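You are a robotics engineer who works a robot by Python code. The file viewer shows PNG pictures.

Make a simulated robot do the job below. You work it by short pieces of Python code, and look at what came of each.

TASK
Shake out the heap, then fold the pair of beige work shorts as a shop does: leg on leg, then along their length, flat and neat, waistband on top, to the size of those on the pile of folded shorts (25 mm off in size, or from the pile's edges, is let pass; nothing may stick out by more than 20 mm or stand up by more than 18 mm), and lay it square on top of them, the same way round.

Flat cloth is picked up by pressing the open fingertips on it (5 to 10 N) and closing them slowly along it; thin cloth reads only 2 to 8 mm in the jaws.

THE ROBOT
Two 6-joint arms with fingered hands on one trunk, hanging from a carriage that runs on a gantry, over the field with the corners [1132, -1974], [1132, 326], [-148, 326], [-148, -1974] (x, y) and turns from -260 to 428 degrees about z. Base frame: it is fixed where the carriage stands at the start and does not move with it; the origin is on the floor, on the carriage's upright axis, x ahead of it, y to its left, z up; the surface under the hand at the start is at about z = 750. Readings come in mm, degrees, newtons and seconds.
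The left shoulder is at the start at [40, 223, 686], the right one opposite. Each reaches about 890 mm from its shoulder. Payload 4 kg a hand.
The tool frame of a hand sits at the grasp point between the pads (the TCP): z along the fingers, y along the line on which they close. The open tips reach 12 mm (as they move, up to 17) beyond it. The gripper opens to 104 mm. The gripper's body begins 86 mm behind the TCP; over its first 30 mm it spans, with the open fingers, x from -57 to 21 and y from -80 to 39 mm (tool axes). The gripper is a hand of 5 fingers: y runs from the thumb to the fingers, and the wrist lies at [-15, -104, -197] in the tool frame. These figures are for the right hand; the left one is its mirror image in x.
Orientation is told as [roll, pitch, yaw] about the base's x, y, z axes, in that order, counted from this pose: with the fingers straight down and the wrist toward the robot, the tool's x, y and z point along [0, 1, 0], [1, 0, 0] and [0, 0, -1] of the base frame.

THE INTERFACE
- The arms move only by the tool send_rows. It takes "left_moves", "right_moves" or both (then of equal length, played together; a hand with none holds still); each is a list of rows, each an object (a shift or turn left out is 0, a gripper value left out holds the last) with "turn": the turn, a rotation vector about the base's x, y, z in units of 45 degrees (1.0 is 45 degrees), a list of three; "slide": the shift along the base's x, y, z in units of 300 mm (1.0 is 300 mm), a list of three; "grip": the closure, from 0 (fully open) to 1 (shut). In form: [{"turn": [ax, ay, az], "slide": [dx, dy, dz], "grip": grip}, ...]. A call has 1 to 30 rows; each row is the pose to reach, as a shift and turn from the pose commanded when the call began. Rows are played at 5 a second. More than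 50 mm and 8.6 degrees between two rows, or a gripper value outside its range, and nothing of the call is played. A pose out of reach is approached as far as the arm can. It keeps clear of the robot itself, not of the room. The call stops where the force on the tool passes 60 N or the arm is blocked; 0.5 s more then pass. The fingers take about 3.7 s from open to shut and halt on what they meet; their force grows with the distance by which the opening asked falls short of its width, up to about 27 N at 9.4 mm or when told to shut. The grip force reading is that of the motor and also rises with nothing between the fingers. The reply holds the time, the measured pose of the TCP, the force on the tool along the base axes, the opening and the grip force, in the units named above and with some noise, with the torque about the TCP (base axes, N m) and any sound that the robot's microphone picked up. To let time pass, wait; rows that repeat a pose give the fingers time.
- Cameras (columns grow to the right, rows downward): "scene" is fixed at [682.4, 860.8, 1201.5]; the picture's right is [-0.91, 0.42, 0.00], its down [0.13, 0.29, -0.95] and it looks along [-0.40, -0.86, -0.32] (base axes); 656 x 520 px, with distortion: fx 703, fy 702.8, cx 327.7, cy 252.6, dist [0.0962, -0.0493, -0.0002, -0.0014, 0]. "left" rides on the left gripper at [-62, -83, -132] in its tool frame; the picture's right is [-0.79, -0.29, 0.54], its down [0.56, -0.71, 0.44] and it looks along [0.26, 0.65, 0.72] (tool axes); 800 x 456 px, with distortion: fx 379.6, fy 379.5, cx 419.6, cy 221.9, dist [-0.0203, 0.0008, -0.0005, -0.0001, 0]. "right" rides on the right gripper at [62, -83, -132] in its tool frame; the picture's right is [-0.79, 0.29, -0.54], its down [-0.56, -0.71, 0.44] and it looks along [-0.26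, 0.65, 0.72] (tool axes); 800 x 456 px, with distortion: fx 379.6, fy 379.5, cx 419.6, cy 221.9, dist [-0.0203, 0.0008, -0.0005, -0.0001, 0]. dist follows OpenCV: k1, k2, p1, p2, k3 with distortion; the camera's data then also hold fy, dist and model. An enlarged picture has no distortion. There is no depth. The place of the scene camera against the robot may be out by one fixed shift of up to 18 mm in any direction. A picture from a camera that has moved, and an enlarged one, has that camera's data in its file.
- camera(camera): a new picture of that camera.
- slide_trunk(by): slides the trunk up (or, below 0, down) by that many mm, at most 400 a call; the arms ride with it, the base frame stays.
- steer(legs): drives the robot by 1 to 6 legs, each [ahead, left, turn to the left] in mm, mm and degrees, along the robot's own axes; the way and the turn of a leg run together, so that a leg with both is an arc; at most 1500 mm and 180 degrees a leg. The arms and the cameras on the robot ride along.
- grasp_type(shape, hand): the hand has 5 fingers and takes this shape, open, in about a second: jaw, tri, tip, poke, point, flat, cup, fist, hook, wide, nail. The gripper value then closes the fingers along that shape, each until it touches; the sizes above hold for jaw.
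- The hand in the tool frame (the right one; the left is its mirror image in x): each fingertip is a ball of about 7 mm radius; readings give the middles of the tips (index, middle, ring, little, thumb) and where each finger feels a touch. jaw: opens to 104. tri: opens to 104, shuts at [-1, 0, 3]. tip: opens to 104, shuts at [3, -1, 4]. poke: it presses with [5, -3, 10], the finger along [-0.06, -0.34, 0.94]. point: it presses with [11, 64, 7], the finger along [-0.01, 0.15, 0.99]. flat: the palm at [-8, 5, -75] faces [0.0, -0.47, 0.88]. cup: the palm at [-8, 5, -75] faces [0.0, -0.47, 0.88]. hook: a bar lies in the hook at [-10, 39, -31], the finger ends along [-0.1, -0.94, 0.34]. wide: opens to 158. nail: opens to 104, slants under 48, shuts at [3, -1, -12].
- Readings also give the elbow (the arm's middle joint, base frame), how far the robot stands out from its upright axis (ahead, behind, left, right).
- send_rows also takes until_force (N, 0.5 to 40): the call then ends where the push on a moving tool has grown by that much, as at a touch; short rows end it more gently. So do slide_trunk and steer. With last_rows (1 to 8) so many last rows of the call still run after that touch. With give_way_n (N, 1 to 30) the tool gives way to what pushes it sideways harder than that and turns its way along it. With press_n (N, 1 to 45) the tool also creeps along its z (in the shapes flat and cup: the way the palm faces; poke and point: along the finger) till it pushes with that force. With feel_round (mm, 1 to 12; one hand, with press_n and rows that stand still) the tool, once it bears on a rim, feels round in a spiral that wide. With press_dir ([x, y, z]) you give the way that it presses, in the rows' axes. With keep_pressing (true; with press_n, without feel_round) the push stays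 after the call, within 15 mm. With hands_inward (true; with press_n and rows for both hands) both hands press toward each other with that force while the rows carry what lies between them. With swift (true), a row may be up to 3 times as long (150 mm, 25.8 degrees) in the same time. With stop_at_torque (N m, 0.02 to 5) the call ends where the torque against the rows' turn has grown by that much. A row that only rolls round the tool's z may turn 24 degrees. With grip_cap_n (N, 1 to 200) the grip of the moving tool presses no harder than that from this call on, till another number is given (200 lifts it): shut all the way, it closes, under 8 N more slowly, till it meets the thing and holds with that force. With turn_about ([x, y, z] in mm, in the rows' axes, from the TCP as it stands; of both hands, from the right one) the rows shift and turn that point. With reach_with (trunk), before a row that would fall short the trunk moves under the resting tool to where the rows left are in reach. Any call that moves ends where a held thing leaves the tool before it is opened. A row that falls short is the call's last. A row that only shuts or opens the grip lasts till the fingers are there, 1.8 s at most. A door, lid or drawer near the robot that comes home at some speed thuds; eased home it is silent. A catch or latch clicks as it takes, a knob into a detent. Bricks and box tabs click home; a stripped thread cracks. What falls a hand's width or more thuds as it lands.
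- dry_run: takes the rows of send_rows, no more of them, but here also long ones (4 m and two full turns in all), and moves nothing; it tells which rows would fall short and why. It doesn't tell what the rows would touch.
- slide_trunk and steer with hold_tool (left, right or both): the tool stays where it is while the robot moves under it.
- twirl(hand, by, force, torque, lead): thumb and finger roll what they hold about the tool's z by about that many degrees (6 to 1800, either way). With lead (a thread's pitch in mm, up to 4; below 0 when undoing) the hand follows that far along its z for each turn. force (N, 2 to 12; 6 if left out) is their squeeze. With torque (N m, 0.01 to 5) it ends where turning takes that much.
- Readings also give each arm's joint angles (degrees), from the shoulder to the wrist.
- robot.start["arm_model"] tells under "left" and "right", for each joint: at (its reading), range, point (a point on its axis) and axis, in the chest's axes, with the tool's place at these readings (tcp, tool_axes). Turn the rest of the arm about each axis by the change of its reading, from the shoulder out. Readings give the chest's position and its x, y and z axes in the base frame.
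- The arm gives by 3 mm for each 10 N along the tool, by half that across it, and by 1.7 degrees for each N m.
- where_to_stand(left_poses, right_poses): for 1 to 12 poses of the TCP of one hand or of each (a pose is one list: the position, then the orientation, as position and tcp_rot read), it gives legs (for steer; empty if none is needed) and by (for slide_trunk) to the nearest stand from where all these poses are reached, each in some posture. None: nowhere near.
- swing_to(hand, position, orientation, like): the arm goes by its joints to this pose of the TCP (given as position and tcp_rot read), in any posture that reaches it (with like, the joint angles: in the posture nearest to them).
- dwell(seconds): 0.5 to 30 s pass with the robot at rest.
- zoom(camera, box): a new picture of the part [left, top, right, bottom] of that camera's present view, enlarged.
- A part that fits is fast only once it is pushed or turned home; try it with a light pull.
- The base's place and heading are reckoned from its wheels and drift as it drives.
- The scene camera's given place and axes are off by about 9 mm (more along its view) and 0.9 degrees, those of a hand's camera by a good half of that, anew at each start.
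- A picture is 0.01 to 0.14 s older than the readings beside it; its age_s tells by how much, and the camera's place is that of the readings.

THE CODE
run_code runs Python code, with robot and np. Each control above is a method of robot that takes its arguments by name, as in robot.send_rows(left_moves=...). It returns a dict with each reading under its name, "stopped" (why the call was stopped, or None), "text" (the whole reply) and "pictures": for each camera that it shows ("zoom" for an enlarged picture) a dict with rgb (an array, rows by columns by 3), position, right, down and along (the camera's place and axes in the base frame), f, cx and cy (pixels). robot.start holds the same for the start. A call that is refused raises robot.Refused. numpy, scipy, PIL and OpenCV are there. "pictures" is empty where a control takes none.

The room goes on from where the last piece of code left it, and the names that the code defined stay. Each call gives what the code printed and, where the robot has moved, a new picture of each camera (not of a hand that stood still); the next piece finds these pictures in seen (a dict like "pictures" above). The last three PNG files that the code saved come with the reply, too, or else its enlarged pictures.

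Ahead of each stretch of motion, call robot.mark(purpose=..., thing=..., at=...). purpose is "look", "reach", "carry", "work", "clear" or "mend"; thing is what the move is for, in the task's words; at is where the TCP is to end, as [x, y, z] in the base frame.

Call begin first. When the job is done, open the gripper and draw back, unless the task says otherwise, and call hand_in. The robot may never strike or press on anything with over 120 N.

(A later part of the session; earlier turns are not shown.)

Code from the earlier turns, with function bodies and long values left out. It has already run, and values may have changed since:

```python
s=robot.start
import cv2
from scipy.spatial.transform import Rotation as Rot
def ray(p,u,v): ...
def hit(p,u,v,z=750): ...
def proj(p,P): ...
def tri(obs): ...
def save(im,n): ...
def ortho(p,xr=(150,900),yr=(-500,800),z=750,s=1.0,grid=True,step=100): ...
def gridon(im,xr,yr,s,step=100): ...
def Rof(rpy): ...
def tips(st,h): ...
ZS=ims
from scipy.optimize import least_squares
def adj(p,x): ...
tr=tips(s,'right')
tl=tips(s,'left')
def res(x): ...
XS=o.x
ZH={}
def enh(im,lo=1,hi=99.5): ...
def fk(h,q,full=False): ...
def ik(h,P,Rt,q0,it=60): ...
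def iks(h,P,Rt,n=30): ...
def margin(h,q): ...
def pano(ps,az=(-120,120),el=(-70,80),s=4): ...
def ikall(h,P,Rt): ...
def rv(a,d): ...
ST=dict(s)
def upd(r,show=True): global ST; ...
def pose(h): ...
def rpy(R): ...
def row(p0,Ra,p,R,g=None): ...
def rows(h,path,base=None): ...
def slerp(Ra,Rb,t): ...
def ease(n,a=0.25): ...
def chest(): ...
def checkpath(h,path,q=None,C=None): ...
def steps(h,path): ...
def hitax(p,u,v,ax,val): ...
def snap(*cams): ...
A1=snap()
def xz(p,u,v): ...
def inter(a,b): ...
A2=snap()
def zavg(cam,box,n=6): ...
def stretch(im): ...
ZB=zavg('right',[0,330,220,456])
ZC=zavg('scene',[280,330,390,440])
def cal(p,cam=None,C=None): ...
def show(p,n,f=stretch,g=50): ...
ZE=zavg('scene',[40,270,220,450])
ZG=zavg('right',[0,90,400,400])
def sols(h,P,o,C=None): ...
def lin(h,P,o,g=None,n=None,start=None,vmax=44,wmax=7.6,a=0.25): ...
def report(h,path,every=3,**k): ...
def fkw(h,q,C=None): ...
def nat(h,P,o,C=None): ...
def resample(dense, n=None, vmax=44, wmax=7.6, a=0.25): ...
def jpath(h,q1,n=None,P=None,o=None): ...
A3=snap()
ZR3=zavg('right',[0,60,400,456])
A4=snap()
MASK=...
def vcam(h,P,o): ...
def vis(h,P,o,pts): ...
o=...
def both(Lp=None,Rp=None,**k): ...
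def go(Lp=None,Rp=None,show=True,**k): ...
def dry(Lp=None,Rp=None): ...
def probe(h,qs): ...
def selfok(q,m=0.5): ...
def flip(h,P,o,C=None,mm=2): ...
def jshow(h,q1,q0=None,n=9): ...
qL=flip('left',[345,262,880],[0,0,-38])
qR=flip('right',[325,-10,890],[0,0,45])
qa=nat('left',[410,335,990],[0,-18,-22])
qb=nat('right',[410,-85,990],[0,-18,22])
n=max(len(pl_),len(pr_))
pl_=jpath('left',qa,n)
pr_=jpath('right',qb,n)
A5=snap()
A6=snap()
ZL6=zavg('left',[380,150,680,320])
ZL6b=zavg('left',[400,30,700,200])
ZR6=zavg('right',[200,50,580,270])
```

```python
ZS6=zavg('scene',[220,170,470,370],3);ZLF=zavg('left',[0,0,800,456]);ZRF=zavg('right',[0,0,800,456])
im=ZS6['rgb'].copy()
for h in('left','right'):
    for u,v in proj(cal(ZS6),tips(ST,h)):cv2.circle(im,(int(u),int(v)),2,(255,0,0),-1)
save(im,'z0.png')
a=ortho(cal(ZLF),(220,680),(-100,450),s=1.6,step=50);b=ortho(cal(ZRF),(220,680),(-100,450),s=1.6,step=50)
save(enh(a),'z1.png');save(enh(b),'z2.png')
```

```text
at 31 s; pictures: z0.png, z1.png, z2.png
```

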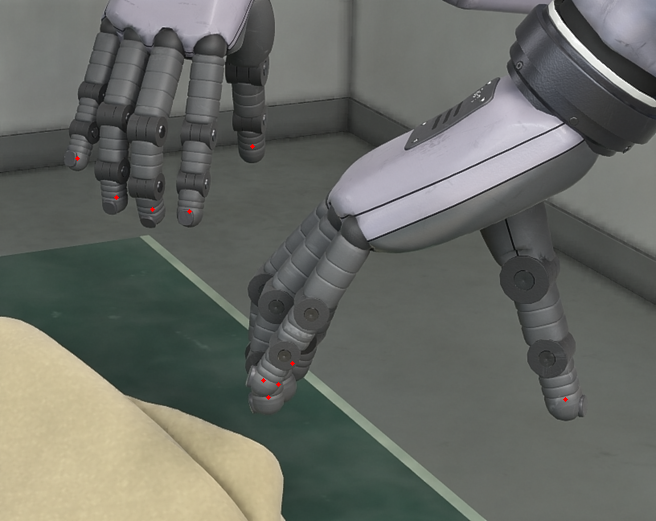

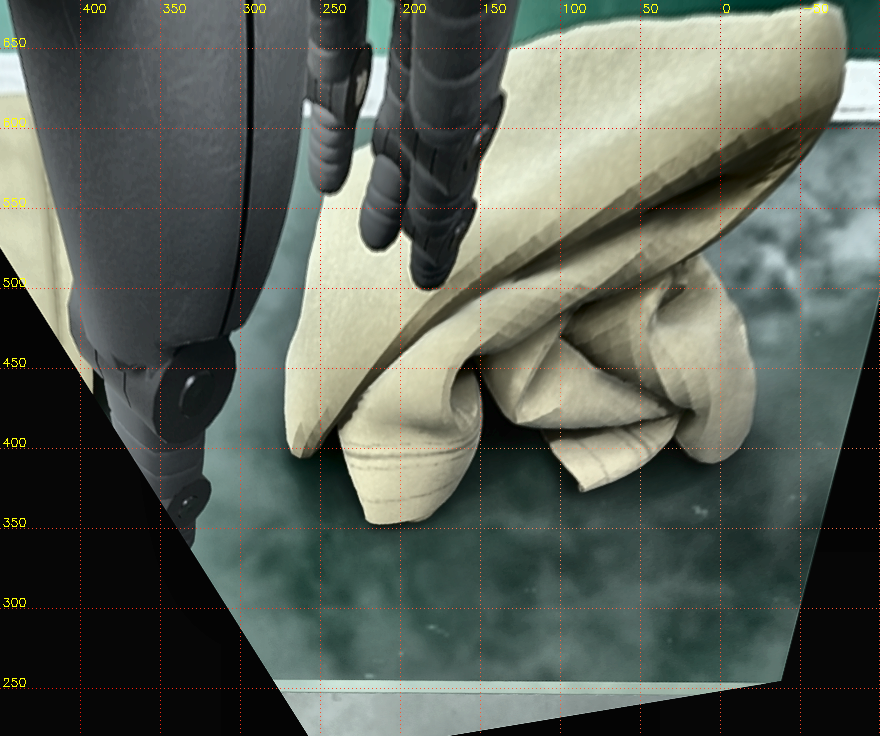

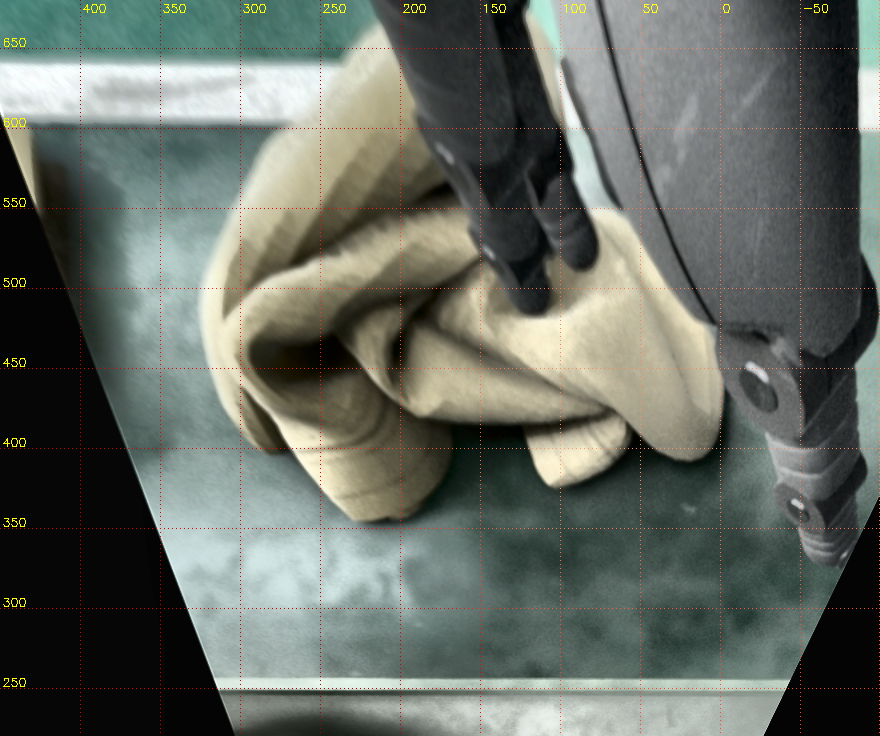

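```python
st6=dict(ST)
FIX=[(ZS[0],tr[0],(149,378)),(ZS[0],tr[4],(531,326)),(ZS[1],tl[0],(63,318)),(ZS[1],tl[1],(134,372)),(ZS[1],tl[2],(213,402)),(ZS[1],tl[3],(341,358)),(ZS[1],tl[4],(559,230))]
t6r=tips(st6,'right');t6l=tips(st6,'left')
FIX+=[(ZS6,t6r[0],(190,214)),(ZS6,t6r[1],(151,213)),(ZS6,t6r[2],(115,201)),(ZS6,t6r[3],(77,159)),(ZS6,t6r[4],(253,150)),(ZS6,t6l[4],(564,403))]
FIXH=[(ZR6,t6r[0],(486,279)),(ZR6,t6r[1],(548,325)),(ZH['right'],tr[4],(246,428)),(ZL6,t6l[0],(66,148)),(ZH['left'],tl[1],(350,135)),(ZH['left'],tl[2],(302,158))]
PTS={'B':[(ZL6,410,382),(ZR6,157,92),(ZB,110,308),(ZC,404,343)],
     'A':[(ZL6b,461,290),(ZR6,279,329),(ZB,533,410),(A1['right'],159,450)],
     'T':[(A6['left'],463,330),(ZB,64,127),(ZC,356,440),(A3['left'],778,425)],
     'H':[(ZE,388,489),(ZG,277,243),(A1['right'],215,139),(A3['left'],585,242)],
     'B2':[(ZL6,447,298),(ZR6,170,130)],
     'post':[(ZE,163,93),(A1['right'],562,380)],
     'tapeend':[(ZE,117,59)]}
del PTS['tapeend'],PTS['post']
# subpixel line points: the tape's near/far edges and the bench edge, found along the predicted lines
def edgepts(p,x0,ys,sign,half=9):
    out=[];g=cv2.GaussianBlur(p['rgb'].astype(np.float32).mean(2),(0,0),0.8)
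    for y in ys:
        xs=x0+np.arange(-half,half+.01,0.25);uv=proj(cal(p),np.c_[xs,np.full(len(xs),y),np.full(len(xs),750)]).astype(np.float32)
        if uv.min()<3 or uv[:,0].max()>g.shape[1]-4 or uv[:,1].max()>g.shape[0]-4:continue
        if p['cam'] in MASK and any(cv2.pointPolygonTest(MASK[p['cam']].astype(np.int32),(float(a),float(b)),True)>-8 for a,b in uv[[0,-1]]):continue
        v=cv2.remap(g,uv[None,:,0],uv[None,:,1],cv2.INTER_LINEAR)[0];d=np.gradient(cv2.GaussianBlur(v[None],(0,0),2)[0])*sign
        cc=cv2.remap(p['rgb'],uv[None,:,0],uv[None,:,1],cv2.INTER_LINEAR)[0].astype(float)
        if (cc[:,0]-cc[:,2]).max()>22:continue
        i=d.argmax()
        if 4<i<len(xs)-5 and (v[min(i+14,len(v)-1)]-v[max(i-14,0)])*sign>35:out.append((p,uv[i,0],uv[i,1]))
    return out
LIN={0:[],1:[],2:[]}
for A_ in(A1,A2,A3,A4,A5,A6):
    for cme in('left','right','scene'):
        if cme=='scene' and A_ is not A2:continue
        if cme=='left' and A_ in(A1,A2):continue
        ys=np.arange(-200,600,50)
        LIN[0]+=edgepts(A_[cme],605,ys,1,12);LIN[1]+=edgepts(A_[cme],643,ys,-1,12);LIN[2]+=edgepts(A_[cme],257,ys,-1,5)
print([len(v) for v in LIN.values()])
names=list(PTS);X0=np.array([tri([(cal(p),u,v) for p,u,v in PTS[n]])[0] for n in names])
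def unpack(x): return {'scene':x[:6],'left':x[6:12],'right':x[12:18]},x[18:22],x[22],x[23:].reshape(-1,3)
def dres(p,P,u,v):
    d=P-p['position'];r=ray(p,u,v);e=d-r*(d@r);return np.array([e@p['right'],e@p['down']])
def res(x,verbose=False):
    C,L,zt,X=unpack(x);r=[]
    for p,P,uv in FIX:r.append(dres(cal(p,C=C),P,*uv)/1.2)
    for p,P,uv in FIXH:r.append(dres(cal(p,C=C),P,*uv)/0.8)
    for n,P in zip(names,X):
        for p,u,v in PTS[n]:r.append(dres(cal(p,C=C),P,u,v)/1.2)
    if verbose:print(np.array(r).round(1).tolist())
    rl=[]
    for k in LIN:
        for p,u,v in LIN[k]:
            P=hit(cal(p,C=C),u,v,zt);rl.append((P[0]-L[k]-L[3]*P[1]/1000)/2.5)
    if verbose:print('line rms',np.std(rl)*2.5)
    pr=[C['scene'][:3]/12,C['scene'][3:]/.9,C['left'][:3]/4,C['left'][3:]/.5,C['right'][:3]/4,C['right'][3:]/.5,[(zt-750)/3]]
    return np.concatenate(r+[rl]+pr)
x0=np.r_[XS,np.zeros(12),605,643,257,0,750,X0.ravel()]
o=least_squares(res,x0,loss='soft_l1');res(o.x,True);C,L,zt,X=unpack(o.x);CAL={k:v.copy() for k,v in C.items()}
print({k:v.round(2).tolist() for k,v in C.items()},L,zt);print(dict(zip(names,X.round(1).tolist())))
```

```text
Traceback (most recent call last):
  File "code34", line 31, in <module>
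    if cme=='left' and A_ in(A1,A2):continue
                       ^^^^^^^^^^^^
ValueError: The truth value of an array with more than one element is ambiguous. Use a.any() or a.all()
at 31 s; pictures: none, as the robot has not moved
```

```python
LIN={0:[],1:[],2:[]}
for A_ in(A1,A2,A3,A4,A5,A6):
    for cme in('left','right','scene'):
        if cme=='scene' and A_ is not A2:continue
        if cme=='left' and (A_ is A1 or A_ is A2):continue
        ys=np.arange(-200,600,50)
        LIN[0]+=edgepts(A_[cme],605,ys,1,12);LIN[1]+=edgepts(A_[cme],643,ys,-1,12);LIN[2]+=edgepts(A_[cme],257,ys,-1,5)
print([len(v) for v in LIN.values()])
names=list(PTS);X0=np.array([tri([(cal(p),u,v) for p,u,v in PTS[n]])[0] for n in names])
def unpack(x): return {'scene':x[:6],'left':x[6:12],'right':x[12:18]},x[18:22],x[22],x[23:].reshape(-1,3)
def dres(p,P,u,v):
    d=P-p['position'];r=ray(p,u,v);e=d-r*(d@r);return np.array([e@p['right'],e@p['down']])
def res(x,verbose=False):
    C,L,zt,X=unpack(x);r=[]
    for p,P,uv in FIX:r.append(dres(cal(p,C=C),P,*uv)/1.2)
    for p,P,uv in FIXH:r.append(dres(cal(p,C=C),P,*uv)/0.8)
    for n,P in zip(names,X):
        for p,u,v in PTS[n]:r.append(dres(cal(p,C=C),P,u,v)/1.2)
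    if verbose:print(np.array(r).round(1).tolist())
    rl=[]
    for k in LIN:
        for p,u,v in LIN[k]:
            P=hit(cal(p,C=C),u,v,zt);rl.append((P[0]-L[k]-L[3]*P[1]/1000)/2.5)
    if verbose:print('line rms',np.std(rl)*2.5)
    pr=[C['scene'][:3]/12,C['scene'][3:]/.9,C['left'][:3]/4,C['left'][3:]/.5,C['right'][:3]/4,C['right'][3:]/.5,[(zt-750)/3]]
    return np.concatenate(r+[rl]+pr)
x0=np.r_[XS,np.zeros(12),605,643,257,0,750,X0.ravel()]
o=least_squares(res,x0,loss='soft_l1',max_nfev=25);res(o.x,True);C,L,zt,X=unpack(o.x);CAL={k:v.copy() for k,v in C.items()}
print({k:v.round(2).tolist() for k,v in C.items()},L,zt);print(dict(zip(names,X.round(1).tolist())))
```

```text
[74, 103, 16]
[[-0.0, -0.2], [0.1, 0.4], [1.2, 0.1], [-0.6, -0.2], [0.0, -0.2], [-0.8, 0.5], [-0.1, 0.7], [-0.6, -0.2], [0.6, -0.3], [0.6, -0.4], [-0.1, 0.7], [-0.4, 0.1], [0.2, -0.3], [-0.6, 1.3], [-2.2, 1.0], [1.4, -3.4], [-2.2, -0.8], [0.3, -1.5], [0.7, 1.0], [0.5, -1.0], [-0.1, -0.8], [0.4, -0.5], [0.2, 0.6], [-0.1, 0.1], [-0.6, -0.5], [0.5, 0.2], [0.4, -0.3], [0.3, -0.7], [0.5, 0.1], [0.2, -0.4], [-1.7, 1.2], [0.3, -0.2], [0.8, 0.6], [0.1, -0.7], [-0.2, 0.8], [-0.2, -0.1], [-0.2, 0.0]]
line rms 0.8117557205443571
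{'scene': [14.22, 13.78, -8.83, 0.41, 0.36, 0.04], 'left': [1.58, -4.73, 7.07, -0.3, 0.05, -0.29], 'right': [0.9, 8.77, 1.6, 0.08, 0.43, -0.47]} [602.8 639.4 258.4   0.5] 750.7792516758157
{'B': [355.1, 214.8, 750.9], 'A': [371.3, 90.7, 758.0], 'T': [390.6, 259.9, 759.6], 'H': [588.0, 204.2, 759.1], 'B2': [354.5, 191.4, 752.6]}
at 31 s; pictures: none, as the robot has not moved
```

```python
def T(*o):
    X,e=tri([(cal(p),u,v) for p,u,v in o]);return X.round(0).tolist(),[float(x) for x in e]
print('B single',T((ZL6,360,380),(ZR6,186,66),(ZB,119,278)))
print('B triple',T((ZL6,257,377),(ZR6,226,42),(ZB,137,195)))
print('A single',T((ZL6b,460,257),(ZR6,310,362),(ZB,580,408)))
print('A triple',T((ZL6b,445,178),(ZR6,360,412),(ZB,666,400)))
print('fold tip',T((ZL6b,293,380),(ZR6,315,165),(ZB,412,270)))
print('fold end',T((ZL6b,386,133),(ZR6,398,398),(ZB,715,376)))
# plane sweep for a rough height map
def gray(p): 
    g=p['rgb'].astype(np.float32).mean(2);return g
views=[ZLF,ZRF,ZB,A1['right'],ZR3]
xr,yr=(330,480),(0,290)
best=None;zs=np.arange(748,850,2.);costs=[]
for z in zs:
    ims=[]
    for p in (ZLF,ZRF,ZB):
        g=ortho(cal(p),xr,yr,z=z,s=2,grid=False).astype(np.float32).mean(2);g=np.log(g+5);g=cv2.GaussianBlur(g,(0,0),1.5)-cv2.GaussianBlur(g,(0,0),8);ims.append(g)
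    def ncc(a,b):
        f=lambda x:cv2.GaussianBlur(x,(0,0),9);return f(a*b)/np.sqrt(f(a*a)*f(b*b)+1e-9)
    costs.append(ncc(ims[0],ims[1])+ncc(ims[0],ims[2])+ncc(ims[1],ims[2]))
costs=np.array(costs);Hm=zs[costs.argmax(0)]
col=cv2.applyColorMap(((Hm-748)/70*255).clip(0,255).astype(np.uint8),cv2.COLORMAP_JET)[...,::-1].copy();col[costs.max(0)<1.6]=0
top=ortho(cal(ZB),xr,yr,z=765,s=2,grid=False)
save(cv2.resize(np.vstack([gridon(stretch(top),xr,yr,2,25),gridon(col,xr,yr,2,25)]),None,fx=1.5,fy=1.5),'o.png')
print('y',list(range(230,40,-15)))
for x in range(430,350,-10):print(x,[int(Hm[int((xr[1]-x)*2),int((yr[1]-y)*2)]) if costs.max(0)[int((xr[1]-x)*2),int((yr[1]-y)*2)]>1.6 else 0 for y in range(230,40,-15)])
```

```text
B single ([364.0, 219.0, 762.0], [2.6, 2.5, 3.0])
B triple ([384.0, 230.0, 771.0], [3.1, 1.2, 3.0])
A single ([378.0, 77.0, 756.0], [1.4, 3.8, 2.7])
A triple ([390.0, 52.0, 761.0], [0.4, 4.6, 4.4])
fold tip ([391.0, 147.0, 792.0], [1.9, 1.2, 1.9])
fold end ([402.0, 48.0, 778.0], [3.7, 1.4, 3.0])
y [230, 215, 200, 185, 170, 155, 140, 125, 110, 95, 80, 65, 50]
430 [0, 0, 0, 0, 832, 834, 836, 834, 818, 816, 0, 0, 0]
420 [0, 0, 0, 832, 832, 834, 824, 800, 798, 812, 806, 808, 0]
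410 [0, 0, 0, 830, 834, 0, 0, 800, 798, 798, 0, 772, 0]
400 [0, 0, 0, 832, 0, 794, 808, 782, 780, 774, 774, 772, 0]
390 [772, 0, 828, 830, 0, 792, 790, 782, 780, 760, 772, 756, 758]
380 [768, 0, 0, 798, 0, 0, 790, 0, 760, 762, 756, 756, 0]
370 [764, 762, 0, 0, 752, 752, 750, 750, 0, 762, 0, 0, 0]
360 [762, 756, 756, 754, 752, 752, 0, 0, 750, 0, 0, 0, 0]
at 31 s; pictures: o.png
```

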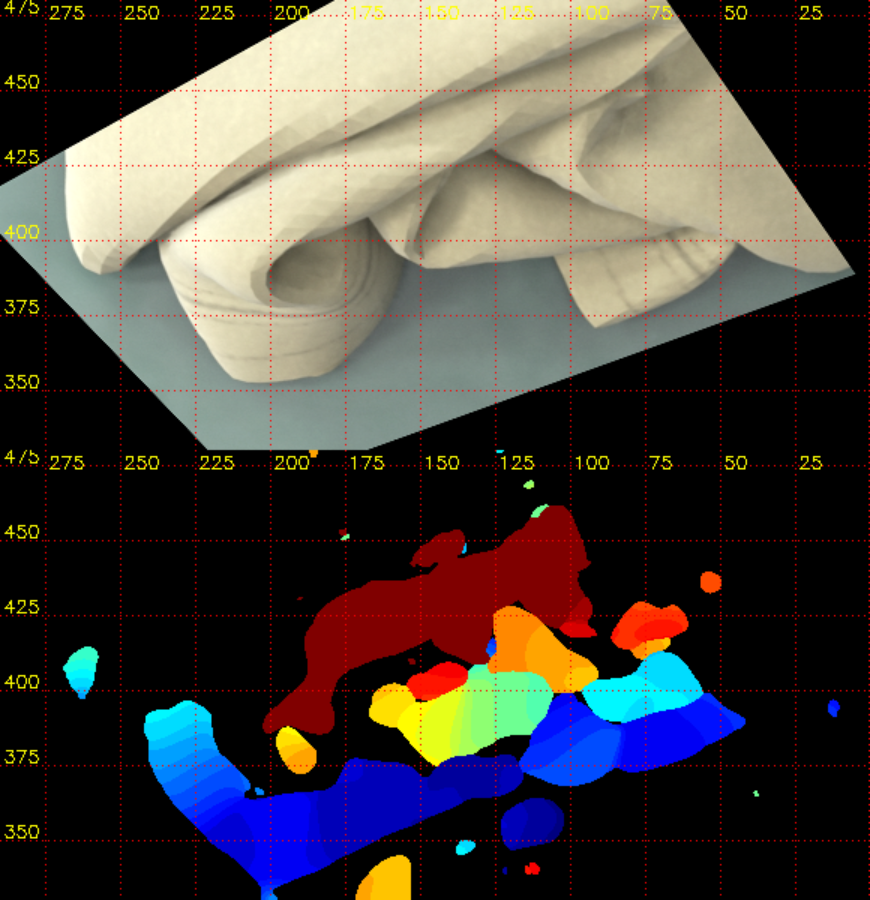

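```python
for y in(-80,-90,-100):
    for z in(860,762):print(y,z,flip('left',[377,196,z],[0,0,y],mm=0))
pl_=lin('left',[375,198,865],[0,0,-92],g=0.22);report('left',pl_);dry(pl_)
print(vis('left',[375,198,865],[0,0,-92],[[355,215,752],[384,230,771],[380,165,755],[391,147,792]]))
```

```text
-80 860 [  25.3    3.5    0.    75.5 -140.2   93.4  103.6]
-80 762 [  24.1    2.9    0.    58.9 -140.1   79.5   92.4]
-90 860 [  28.5    3.1    0.    70.3 -139.9   97.8   94.3]
-90 762 [  27.9    2.6    0.    52.9 -140.4   83.9   83. ]
-100 860 [  31.7    2.5    0.    65.  -140.8  102.2   85. ]
-100 762 [  32.     2.2    0.    46.4 -142.    87.7   73.7]
left 9 rows; max err 0.0, min margin 15 end q [  29.    3.    0.   70. -140.  100.   93.]
every row is in reach
[(555, 357, 'ok'), (515, 401, 'ok'), (484, 309, 'ok'), (436, 281, 'ok')]
at 31 s; pictures: scene
```

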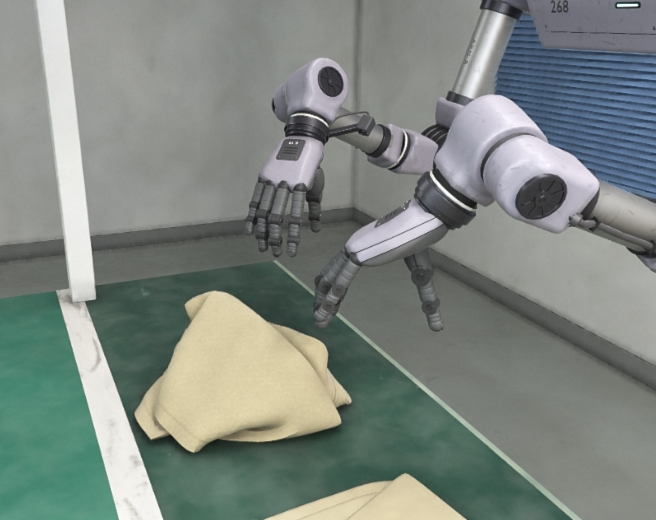

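```python
robot.mark(purpose='reach',thing='left waistband corner of the beige work shorts',at=[375,198,765])
upd(robot.grasp_type(shape='tri',hand='left'));print(ST['left_fingertips'])
pl_=lin('left',[374,197,865],[0,0,-92],g=0.25)
go(pl_);print(ST['left_fingertips']);print(tips(ST,'left'))
A7=snap()
ZL7=zavg('left',[340,170,680,456]);show(ZL7,'z0.png')
```

```text
t 32.3 stopped: None
  left [345.0, 262.1, 880.3] [0.1, 0.0, -38.3] F [-0.5, 0.0, 0.4] open 103.9 gf 0.1 q [  10.   14.    0.  102. -145.   81.  147.]
  right [325.2, -10.0, 890.1] [0.2, -0.1, 44.8] F [0.2, 0.1, -0.1] open 103.7 gf 0.0 q [   9.    6.    0.  106. -149.   87.  142.]
  base [-144.0, 94.7, 0.4] chest [-142.6, 99.4, 1290.0]
[[-10.3, 58.5, 2.5], [9.2, 60.0, 4.1], [24.9, -7.0, -49.9], [42.4, -10.4, -55.3], [-0.3, -59.1, 2.1]]
t 34.5 stopped: None
  left [374.2, 196.3, 864.9] [-0.3, 0.2, -91.9] F [-0.2, 0.0, 0.5] open 79.4 gf 0.0 q [  29.    3.    0.   70. -140.  100.   93.]
  right [325.3, -10.1, 890.1] [0.2, -0.1, 44.8] F [0.2, -0.1, 0.0] open 103.7 gf 0.0 q [   9.    6.    0.  106. -149.   87.  142.]
  base [-144.0, 94.7, 0.4] chest [-142.5, 99.3, 1290.0]
  > left joints allow a turn about the tool's z of: [40.0, -60.0]
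[[-10.0, 46.3, 3.5], [10.3, 45.7, 4.4], [26.1, -7.2, -54.5], [42.2, -9.5, -62.1], [0.7, -46.8, 2.6]]
[[362.7 150.4 861.3]
 [383.  150.3 860.3]
 [400.8 202.4 919.3]
 [417.  204.2 926.8]
 [376.4 243.1 862.5]]
at 35 s; pictures: scene, left, z0.png
```

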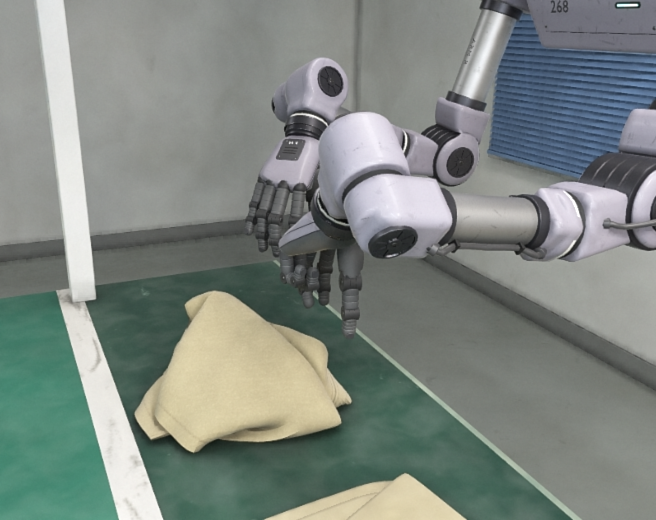

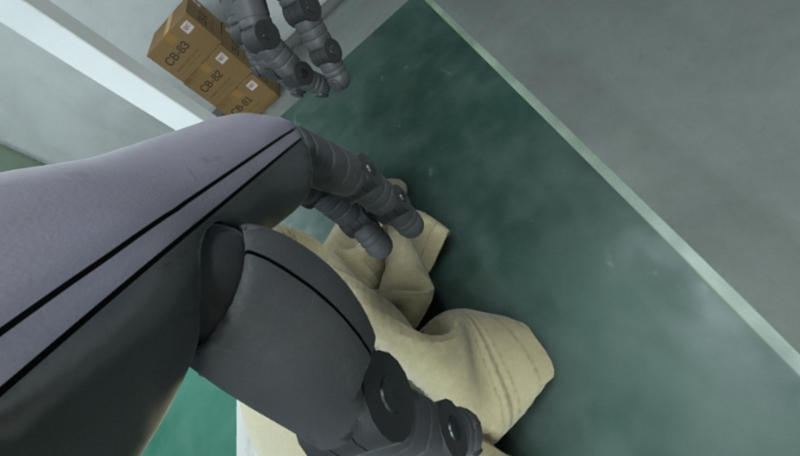

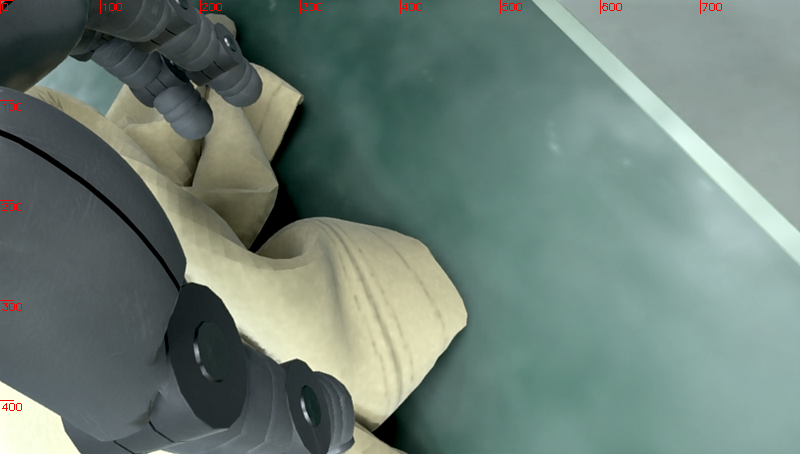

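```python
p,R=pose('left')
pl_=lin('left',[374,198,785],[0,0,-95],g=0.38,vmax=30)
go(pl_)
p,R=pose('left')
pl_=[(np.array([374,198,z]),Rof([0,0,-95])) for z in(780,775,770,766,762,758,755)]
r=go(pl_,until_force=4);print(ST['left_fingertips']);print(tips(ST,'left'))
ZR8=zavg('right',[200,20,480,260],3);show(ZR8,'z0.png')
```

```text
t 35.8 stopped: None
  left [373.9, 198.2, 785.0] [0.3, -0.3, -94.5] F [-0.2, -0.4, 0.6] open 65.7 gf 0.0 q [  28.    3.    0.   56. -140.   90.   82.]
  right [325.2, -10.0, 890.1] [0.2, -0.1, 44.8] F [0.1, 0.1, -0.2] open 103.7 gf 0.1 q [   9.    6.    0.  106. -149.   87.  142.]
  base [-144.0, 94.7, 0.4] chest [-142.5, 99.4, 1290.0]
  > left joints allow a turn about the tool's z of: [50.0, -70.0]
t 37.7 stopped: stopped in row 7 (left hand): the force on the tool changed by as much as was asked; the commanded pose now lies on the row's line, as far along as the tool got
  left [374.4, 198.1, 762.4] [-0.1, -0.1, -95.3] F [-0.3, 0.1, 1.6] open 65.9 gf 0.0 q [  30.    3.    0.   50. -141.   86.   78.]
  right [325.2, -10.0, 890.1] [0.2, -0.1, 44.8] F [0.0, 0.1, -0.1] open 103.7 gf 0.0 q [   9.    6.    0.  106. -149.   87.  142.]
  base [-143.9, 94.7, 0.4] chest [-142.5, 99.4, 1289.9]
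  > left joints allow a turn about the tool's z of: [40.0, -70.0]
  > stopped in row 7 (left hand): the force on the tool changed by as much as was asked; the commanded pose now lies on the row's line, as far along as the tool got
[[-9.4, 39.3, 3.9], [9.7, 39.7, 3.8], [26.1, -7.2, -54.5], [42.2, -9.5, -62.1], [0.9, -39.9, 2.3]]
[[361.4 159.8 758.6]
 [380.4 157.7 758.7]
 [401.2 202.9 816.8]
 [417.4 203.8 824.4]
 [379.  237.7 760. ]]
at 38 s; pictures: scene, left, z0.png
```

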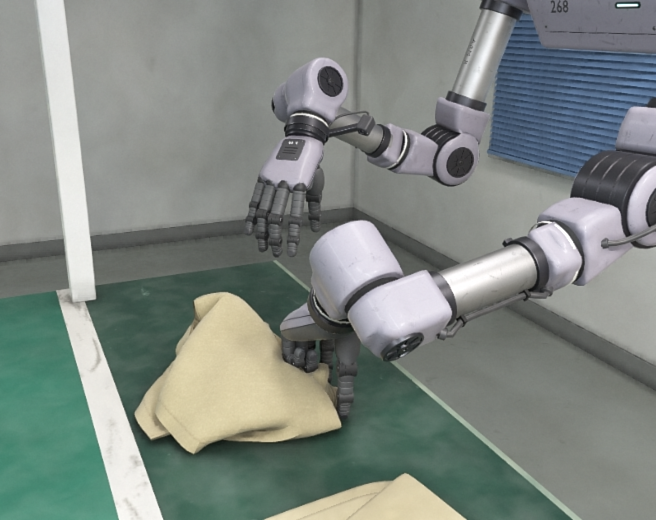

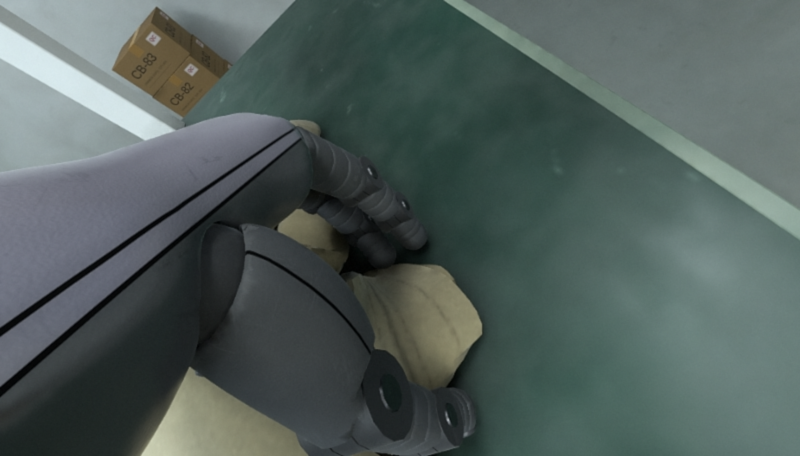

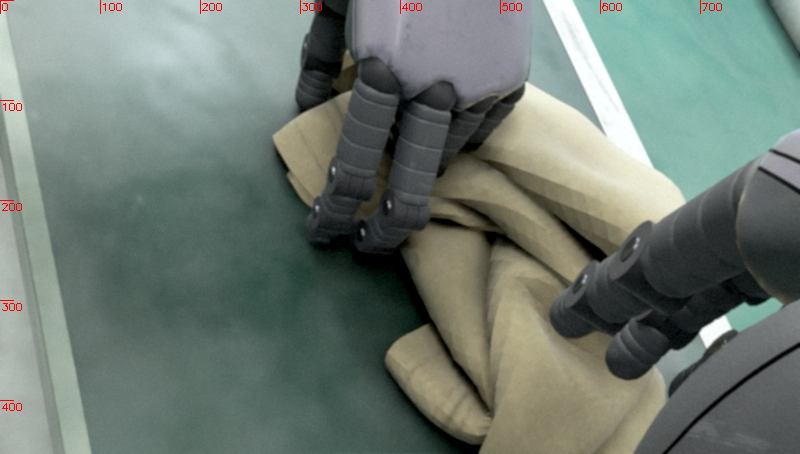

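```python
def pinch(h,g0,n=14,press=6,extra=3):
    rr=[{'grip':float(g)} for g in np.linspace(g0,1,n+1)[1:]]+[{'grip':1.0}]*extra
    hs=[h] if isinstance(h,str) else h
    return upd(robot.send_rows(**{x+'_moves':rr for x in hs},press_n=press))
robot.mark(purpose='work',thing='left waistband corner of the beige work shorts',at=[374,198,762])
r=pinch('left',0.38,n=10,press=5,extra=1);print(ST['left_fingertips'])
print([k for k in r if k not in s])
ZR8=zavg('right',[200,20,480,260],3);show(ZR8,'z0.png')
```

```text
t 42.6 stopped: None
  left [374.6, 197.2, 762.5] [0.0, -0.2, -95.3] F [0.3, -1.6, 5.1] open 11.8 gf 26.4 q [  30.    3.    0.   50. -141.   86.   78.]
  right [325.5, -10.2, 890.3] [0.2, -0.1, 44.8] F [0.0, 0.3, -0.1] open 103.7 gf 0.1 q [   9.    6.    0.  106. -149.   87.  142.]
  base [-144.0, 94.7, 0.4] chest [-142.3, 99.3, 1290.0]
  > left joints allow a turn about the tool's z of: [40.0, -70.0]
[[-7.4, 13.8, 3.0], [10.5, 11.3, 2.3], [27.5, -5.0, -65.7], [43.0, -8.1, -69.8], [-0.7, -3.4, -0.1]]
['left_mean force', 'right_mean force', "left joints allow a turn about the tool's z of"]
at 43 s; pictures: scene, left, z0.png
```

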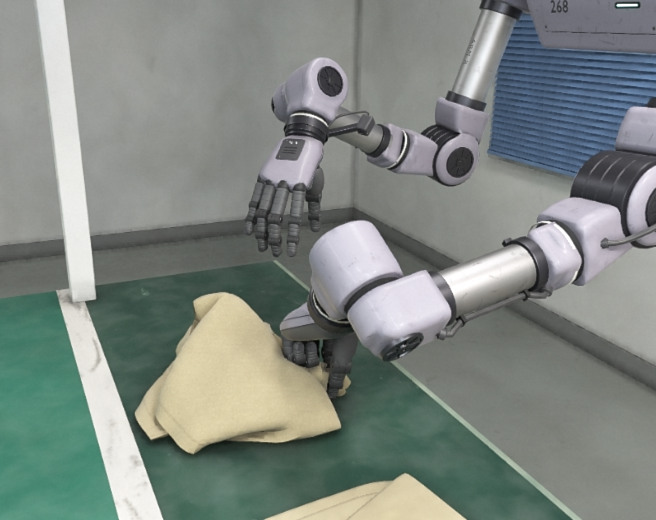

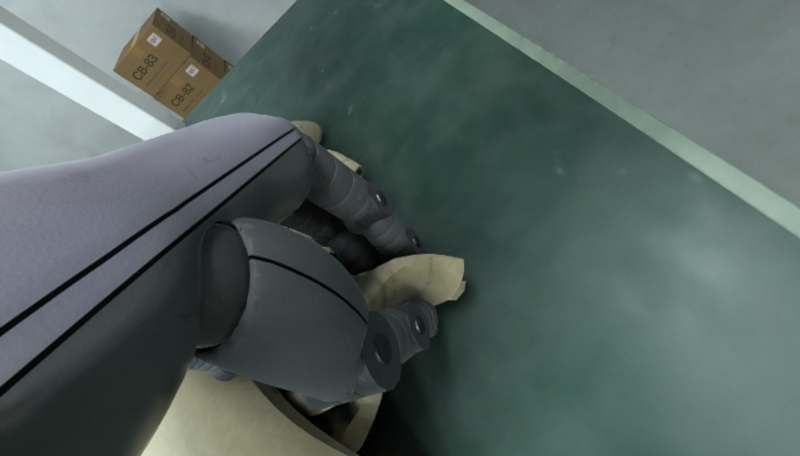

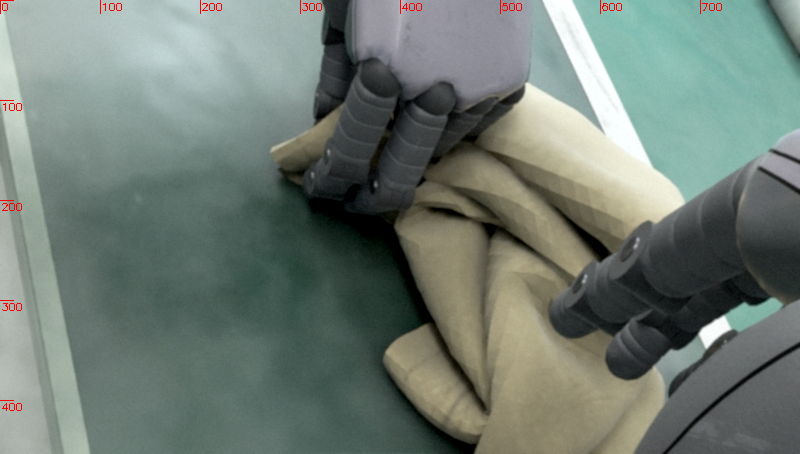

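```python
def via(h,wps,n=None,vmax=44,wmax=7.6,a=0.25,start=None,g0=None):
    """smooth curve through waypoints (P,o[,g])"""
    from scipy.interpolate import PchipInterpolator
    p,R=start or pose(h)
    Ps=[p]+[np.array(w[0],float) for w in wps];Rs=[R]+[Rof(w[1]) if len(np.shape(w[1]))==1 else w[1] for w in wps]
    hasg=len(wps[0])>2
    if hasg: Gs=[wps[0][2] if g0 is None else g0]+[w[2] for w in wps]
    d=np.r_[0,np.cumsum([max(np.linalg.norm(b-a_),4*np.degrees(Rot.from_matrix(Rb@Ra.T).magnitude()),1) for a_,b,Ra,Rb in zip(Ps,Ps[1:],Rs,Rs[1:])])]
    f=PchipInterpolator(d,np.array(Ps));dense=[]
    for t in np.linspace(0,d[-1],30*len(wps)+1):
        i=min(np.searchsorted(d,t,side='right')-1,len(d)-2);u=(t-d[i])/(d[i+1]-d[i])
        dense.append((f(t),slerp(Rs[i],Rs[i+1],u))+((Gs[i]+(Gs[i+1]-Gs[i])*u,) if hasg else ()))
    return resample(dense,n,vmax,wmax,a)
pl_=via('left',[([370,203,800],[0,0,-93]),([345,255,900],[0,0,-75])],vmax=28);report('left',pl_)
robot.mark(purpose='carry',thing='beige work shorts',at=[345,255,900])
go(pl_);print(ST['left_fingertips'])
A9=snap()
```

```text
left 7 rows; max err 0.0, min margin 18 end q [  21.   13.    0.   89. -131.   97.  113.]
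t 44.6 stopped: None
  left [343.9, 255.7, 897.8] [-0.1, 0.3, -74.9] F [0.1, -0.1, -1.0] open 8.0 gf 27.2 q [  21.   13.    0.   89. -131.   97.  113.]
  right [325.1, -10.1, 890.1] [0.2, 0.0, 44.8] F [0.1, 0.1, -0.2] open 103.7 gf 0.1 q [   9.    6.    0.  106. -149.   87.  142.]
  base [-144.0, 94.7, 0.4] chest [-142.6, 99.4, 1290.0]
  > left joints allow a turn about the tool's z of: [30.0, -60.0]
[[-7.9, 13.1, 3.4], [9.9, 10.7, 2.4], [26.8, -4.4, -66.2], [43.5, -6.7, -70.8], [-0.7, -3.4, -0.1]]
at 45 s; pictures: scene, left
```

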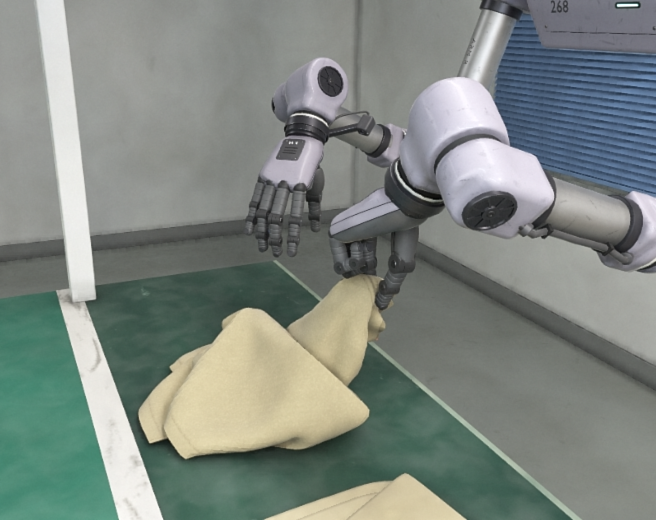

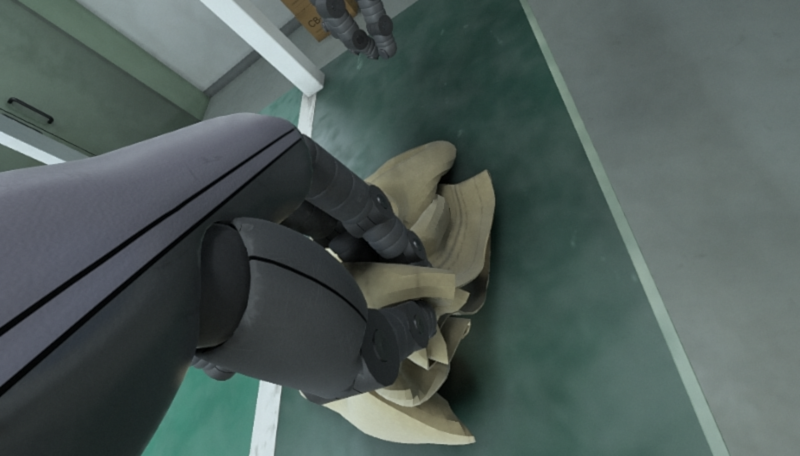

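```python
ZR9=zavg('right',[60,0,520,262]);show(ZR9,'z0.png')
ZL9=zavg('left',[300,120,700,350]);show(ZL9,'z1.png')
save(stretch(ortho(cal(ZR9),(280,520),(0,330),z=758,s=2.5,step=25)),'z2.png')
```

```text
at 46 s; pictures: z0.png, z1.png, z2.png
```

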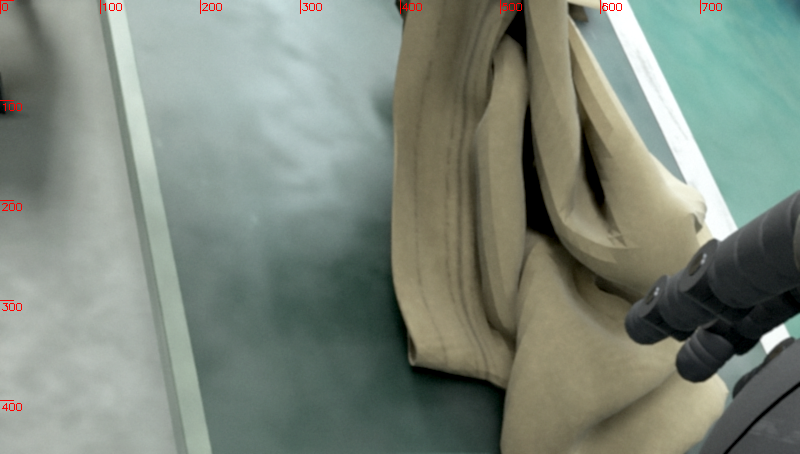

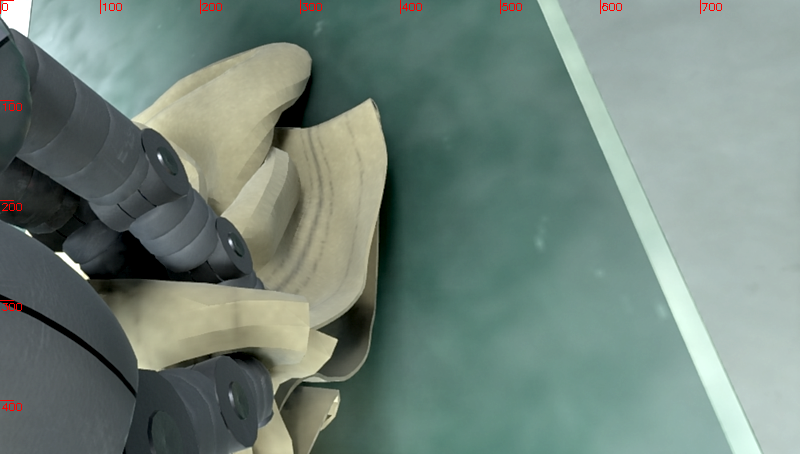

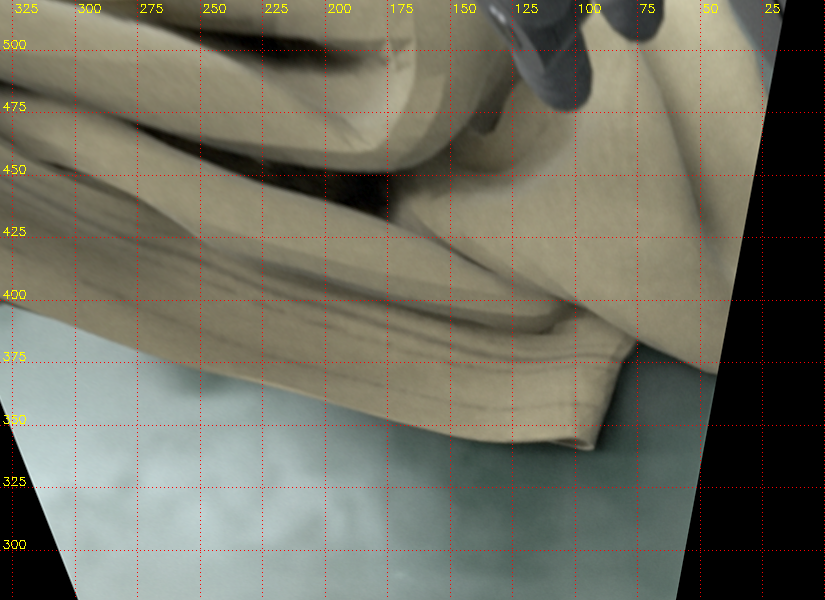

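```python
ZS9=zavg('scene',[300,255,420,385],3);show(ZS9,'z0.png')
ZL9b=zavg('left',[360,250,560,450]);show(ZL9b,'z1.png')
ZR9b=zavg('right',[220,0,420,114]);show(ZR9b,'z2.png')
print('A',T((ZR9,414,366),(ZL9,373,100)),T((ZR9,492,381),(ZL9,303,128)))
```

```text
A ([338.0, 89.0, 765.0], [0.4, 0.4]) ([378.0, 81.0, 757.0], [0.3, 0.3])
at 46 s; pictures: z0.png, z1.png, z2.png
```

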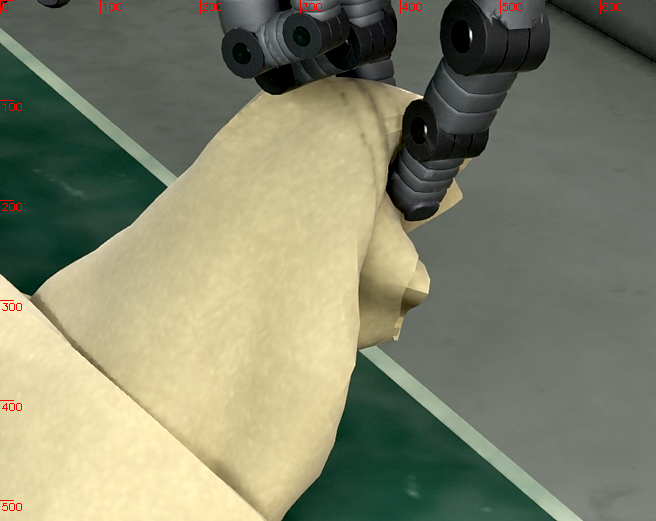

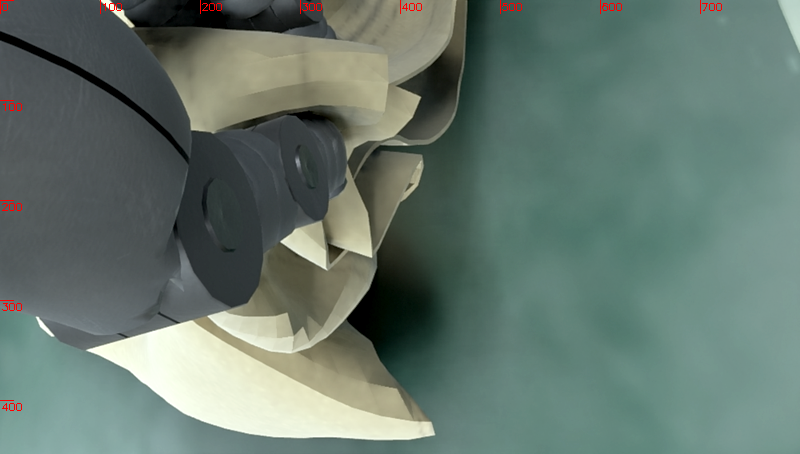

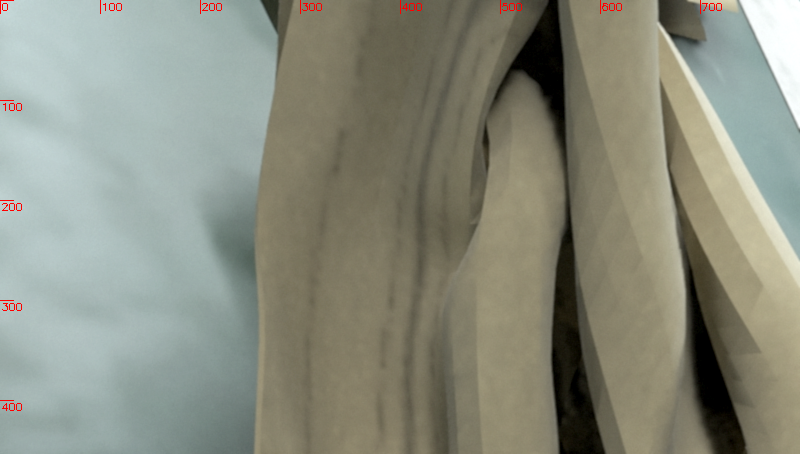

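```python
print('cover tip',T((ZR9,505,335),(ZL9,280,150)))
print('B true',T((ZL9b,422,160),(ZS9,398,338)))
for nm,(u,v) in {'edge1':(395,280),'edge2':(392,200),'edge3':(396,100)}.items():
    r_=ray(cal(ZR9),u,v);o_=cal(ZR9)['position'];Ps=[o_+r_*(z-o_[2])/r_[2] for z in(760,775,790,805,820)]
    print(nm,np.round(Ps).tolist(),proj(cal(ZL9),Ps).round().tolist())
for y in(80,90):
    for z in(850,762):print(y,z,flip('right',[356,113,z],[0,0,y],mm=0))
pr_=via('right',[([345,70,865],[0,0,75],0.3),([355,108,815],[0,0,85],0.42)],g0=0);report('right',pr_);dry(None,pr_)
```

```text
cover tip ([386.0, 99.0, 770.0], [0.0, 0.0])
B true ([341.0, 249.0, 847.0], [0.3, 0.3])
edge1 [[344.0, 137.0, 760.0], [337.0, 127.0, 775.0], [330.0, 118.0, 790.0], [323.0, 108.0, 805.0], [316.0, 98.0, 820.0]] [[384.0, 195.0], [381.0, 155.0], [377.0, 113.0], [374.0, 68.0], [370.0, 20.0]]
edge2 [[355.0, 185.0, 760.0], [347.0, 173.0, 775.0], [340.0, 160.0, 790.0], [332.0, 148.0, 805.0], [325.0, 135.0, 820.0]] [[381.0, 303.0], [377.0, 256.0], [374.0, 207.0], [371.0, 155.0], [367.0, 101.0]]
edge3 [[375.0, 256.0, 760.0], [367.0, 240.0, 775.0], [358.0, 223.0, 790.0], [349.0, 206.0, 805.0], [340.0, 190.0, 820.0]] [[364.0, 496.0], [361.0, 436.0], [358.0, 374.0], [355.0, 310.0], [352.0, 242.0]]
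80 850 [  21.9  -10.3    0.    77.9 -153.7   90.6  105.9]
80 762 [  21.3   -8.8    0.    62.4 -151.4   76.6   97.9]
90 850 [  25.2  -10.     0.    72.6 -152.    94.5   97.4]
90 762 [  25.1   -8.5    0.    56.5 -150.4   80.6   89.1]
right 7 rows; max err 0.0, min margin 12 end q [  23.   -9.    0.   70. -152.   88.   99.]
every row is in reach
at 46 s; pictures: scene
```

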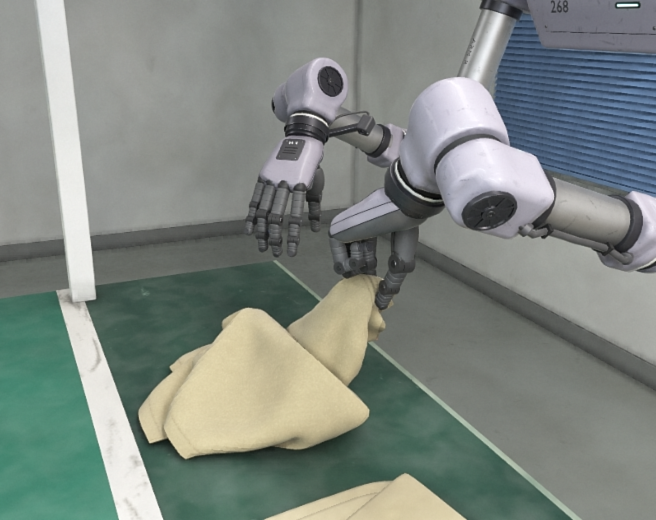

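```python
robot.mark(purpose='reach',thing='right waistband corner of the beige work shorts',at=[359,110,763])
upd(robot.grasp_type(shape='tri',hand='right'),False)
pr_=via('right',[([347,75,865],[0,0,75],0.3),([358,107,815],[0,0,86],0.42),([359,109,785],[0,0,87],0.42)],g0=0,vmax=35)
go(None,pr_)
pr_=[(np.array([359,109,z]),Rof([0,0,87])) for z in(779,774,770,766,762,758)]
r=go(None,pr_,until_force=4);print(tips(ST,'right'))
ZL10=zavg('left',[300,80,700,310],3);show(ZL10,'z0.png')
```

```text
t 48.8 stopped: None
  left [344.1, 255.7, 897.6] [-0.1, 0.3, -75.0] F [0.0, -0.6, -0.8] open 8.0 gf 26.4 q [  21.   13.    0.   89. -131.   97.  113.]
  right [359.0, 109.3, 785.1] [0.1, 0.0, 87.0] F [0.1, -0.3, 0.1] open 71.6 gf 0.0 q [  24.   -8.    0.   62. -151.   83.   94.]
  base [-144.0, 94.7, 0.4] chest [-142.6, 99.4, 1290.0]
  > right joints allow a turn about the tool's z of: [30.0, -50.0]
t 50.8 stopped: stopped in row 6 (right hand): the force on the tool changed by as much as was asked; the commanded pose now lies on the row's line, as far along as the tool got
  left [344.1, 255.6, 897.3] [-0.2, 0.3, -75.0] F [0.1, -1.4, -2.1] open 7.8 gf 26.7 q [  21.   13.    0.   88. -131.   97.  113.]
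  right [359.7, 109.1, 764.7] [0.0, -0.2, 87.0] F [-0.1, 0.4, 3.1] open 61.0 gf 0.2 q [  24.   -8.    0.   58. -150.   80.   92.]
  base [-143.9, 94.7, 0.4] chest [-142.5, 99.3, 1290.0]
  > right joints allow a turn about the tool's z of: [30.0, -40.0]
  > stopped in row 6 (right hand): the force on the tool changed by as much as was asked; the commanded pose now lies on the row's line, as far along as the tool got
[[352.9 147.  759.9]
 [371.6 146.6 760.8]
 [385.1 100.9 819.7]
 [401.8  96.6 825.2]
 [357.7  71.  761.7]]
at 51 s; pictures: scene, right, z0.png
```

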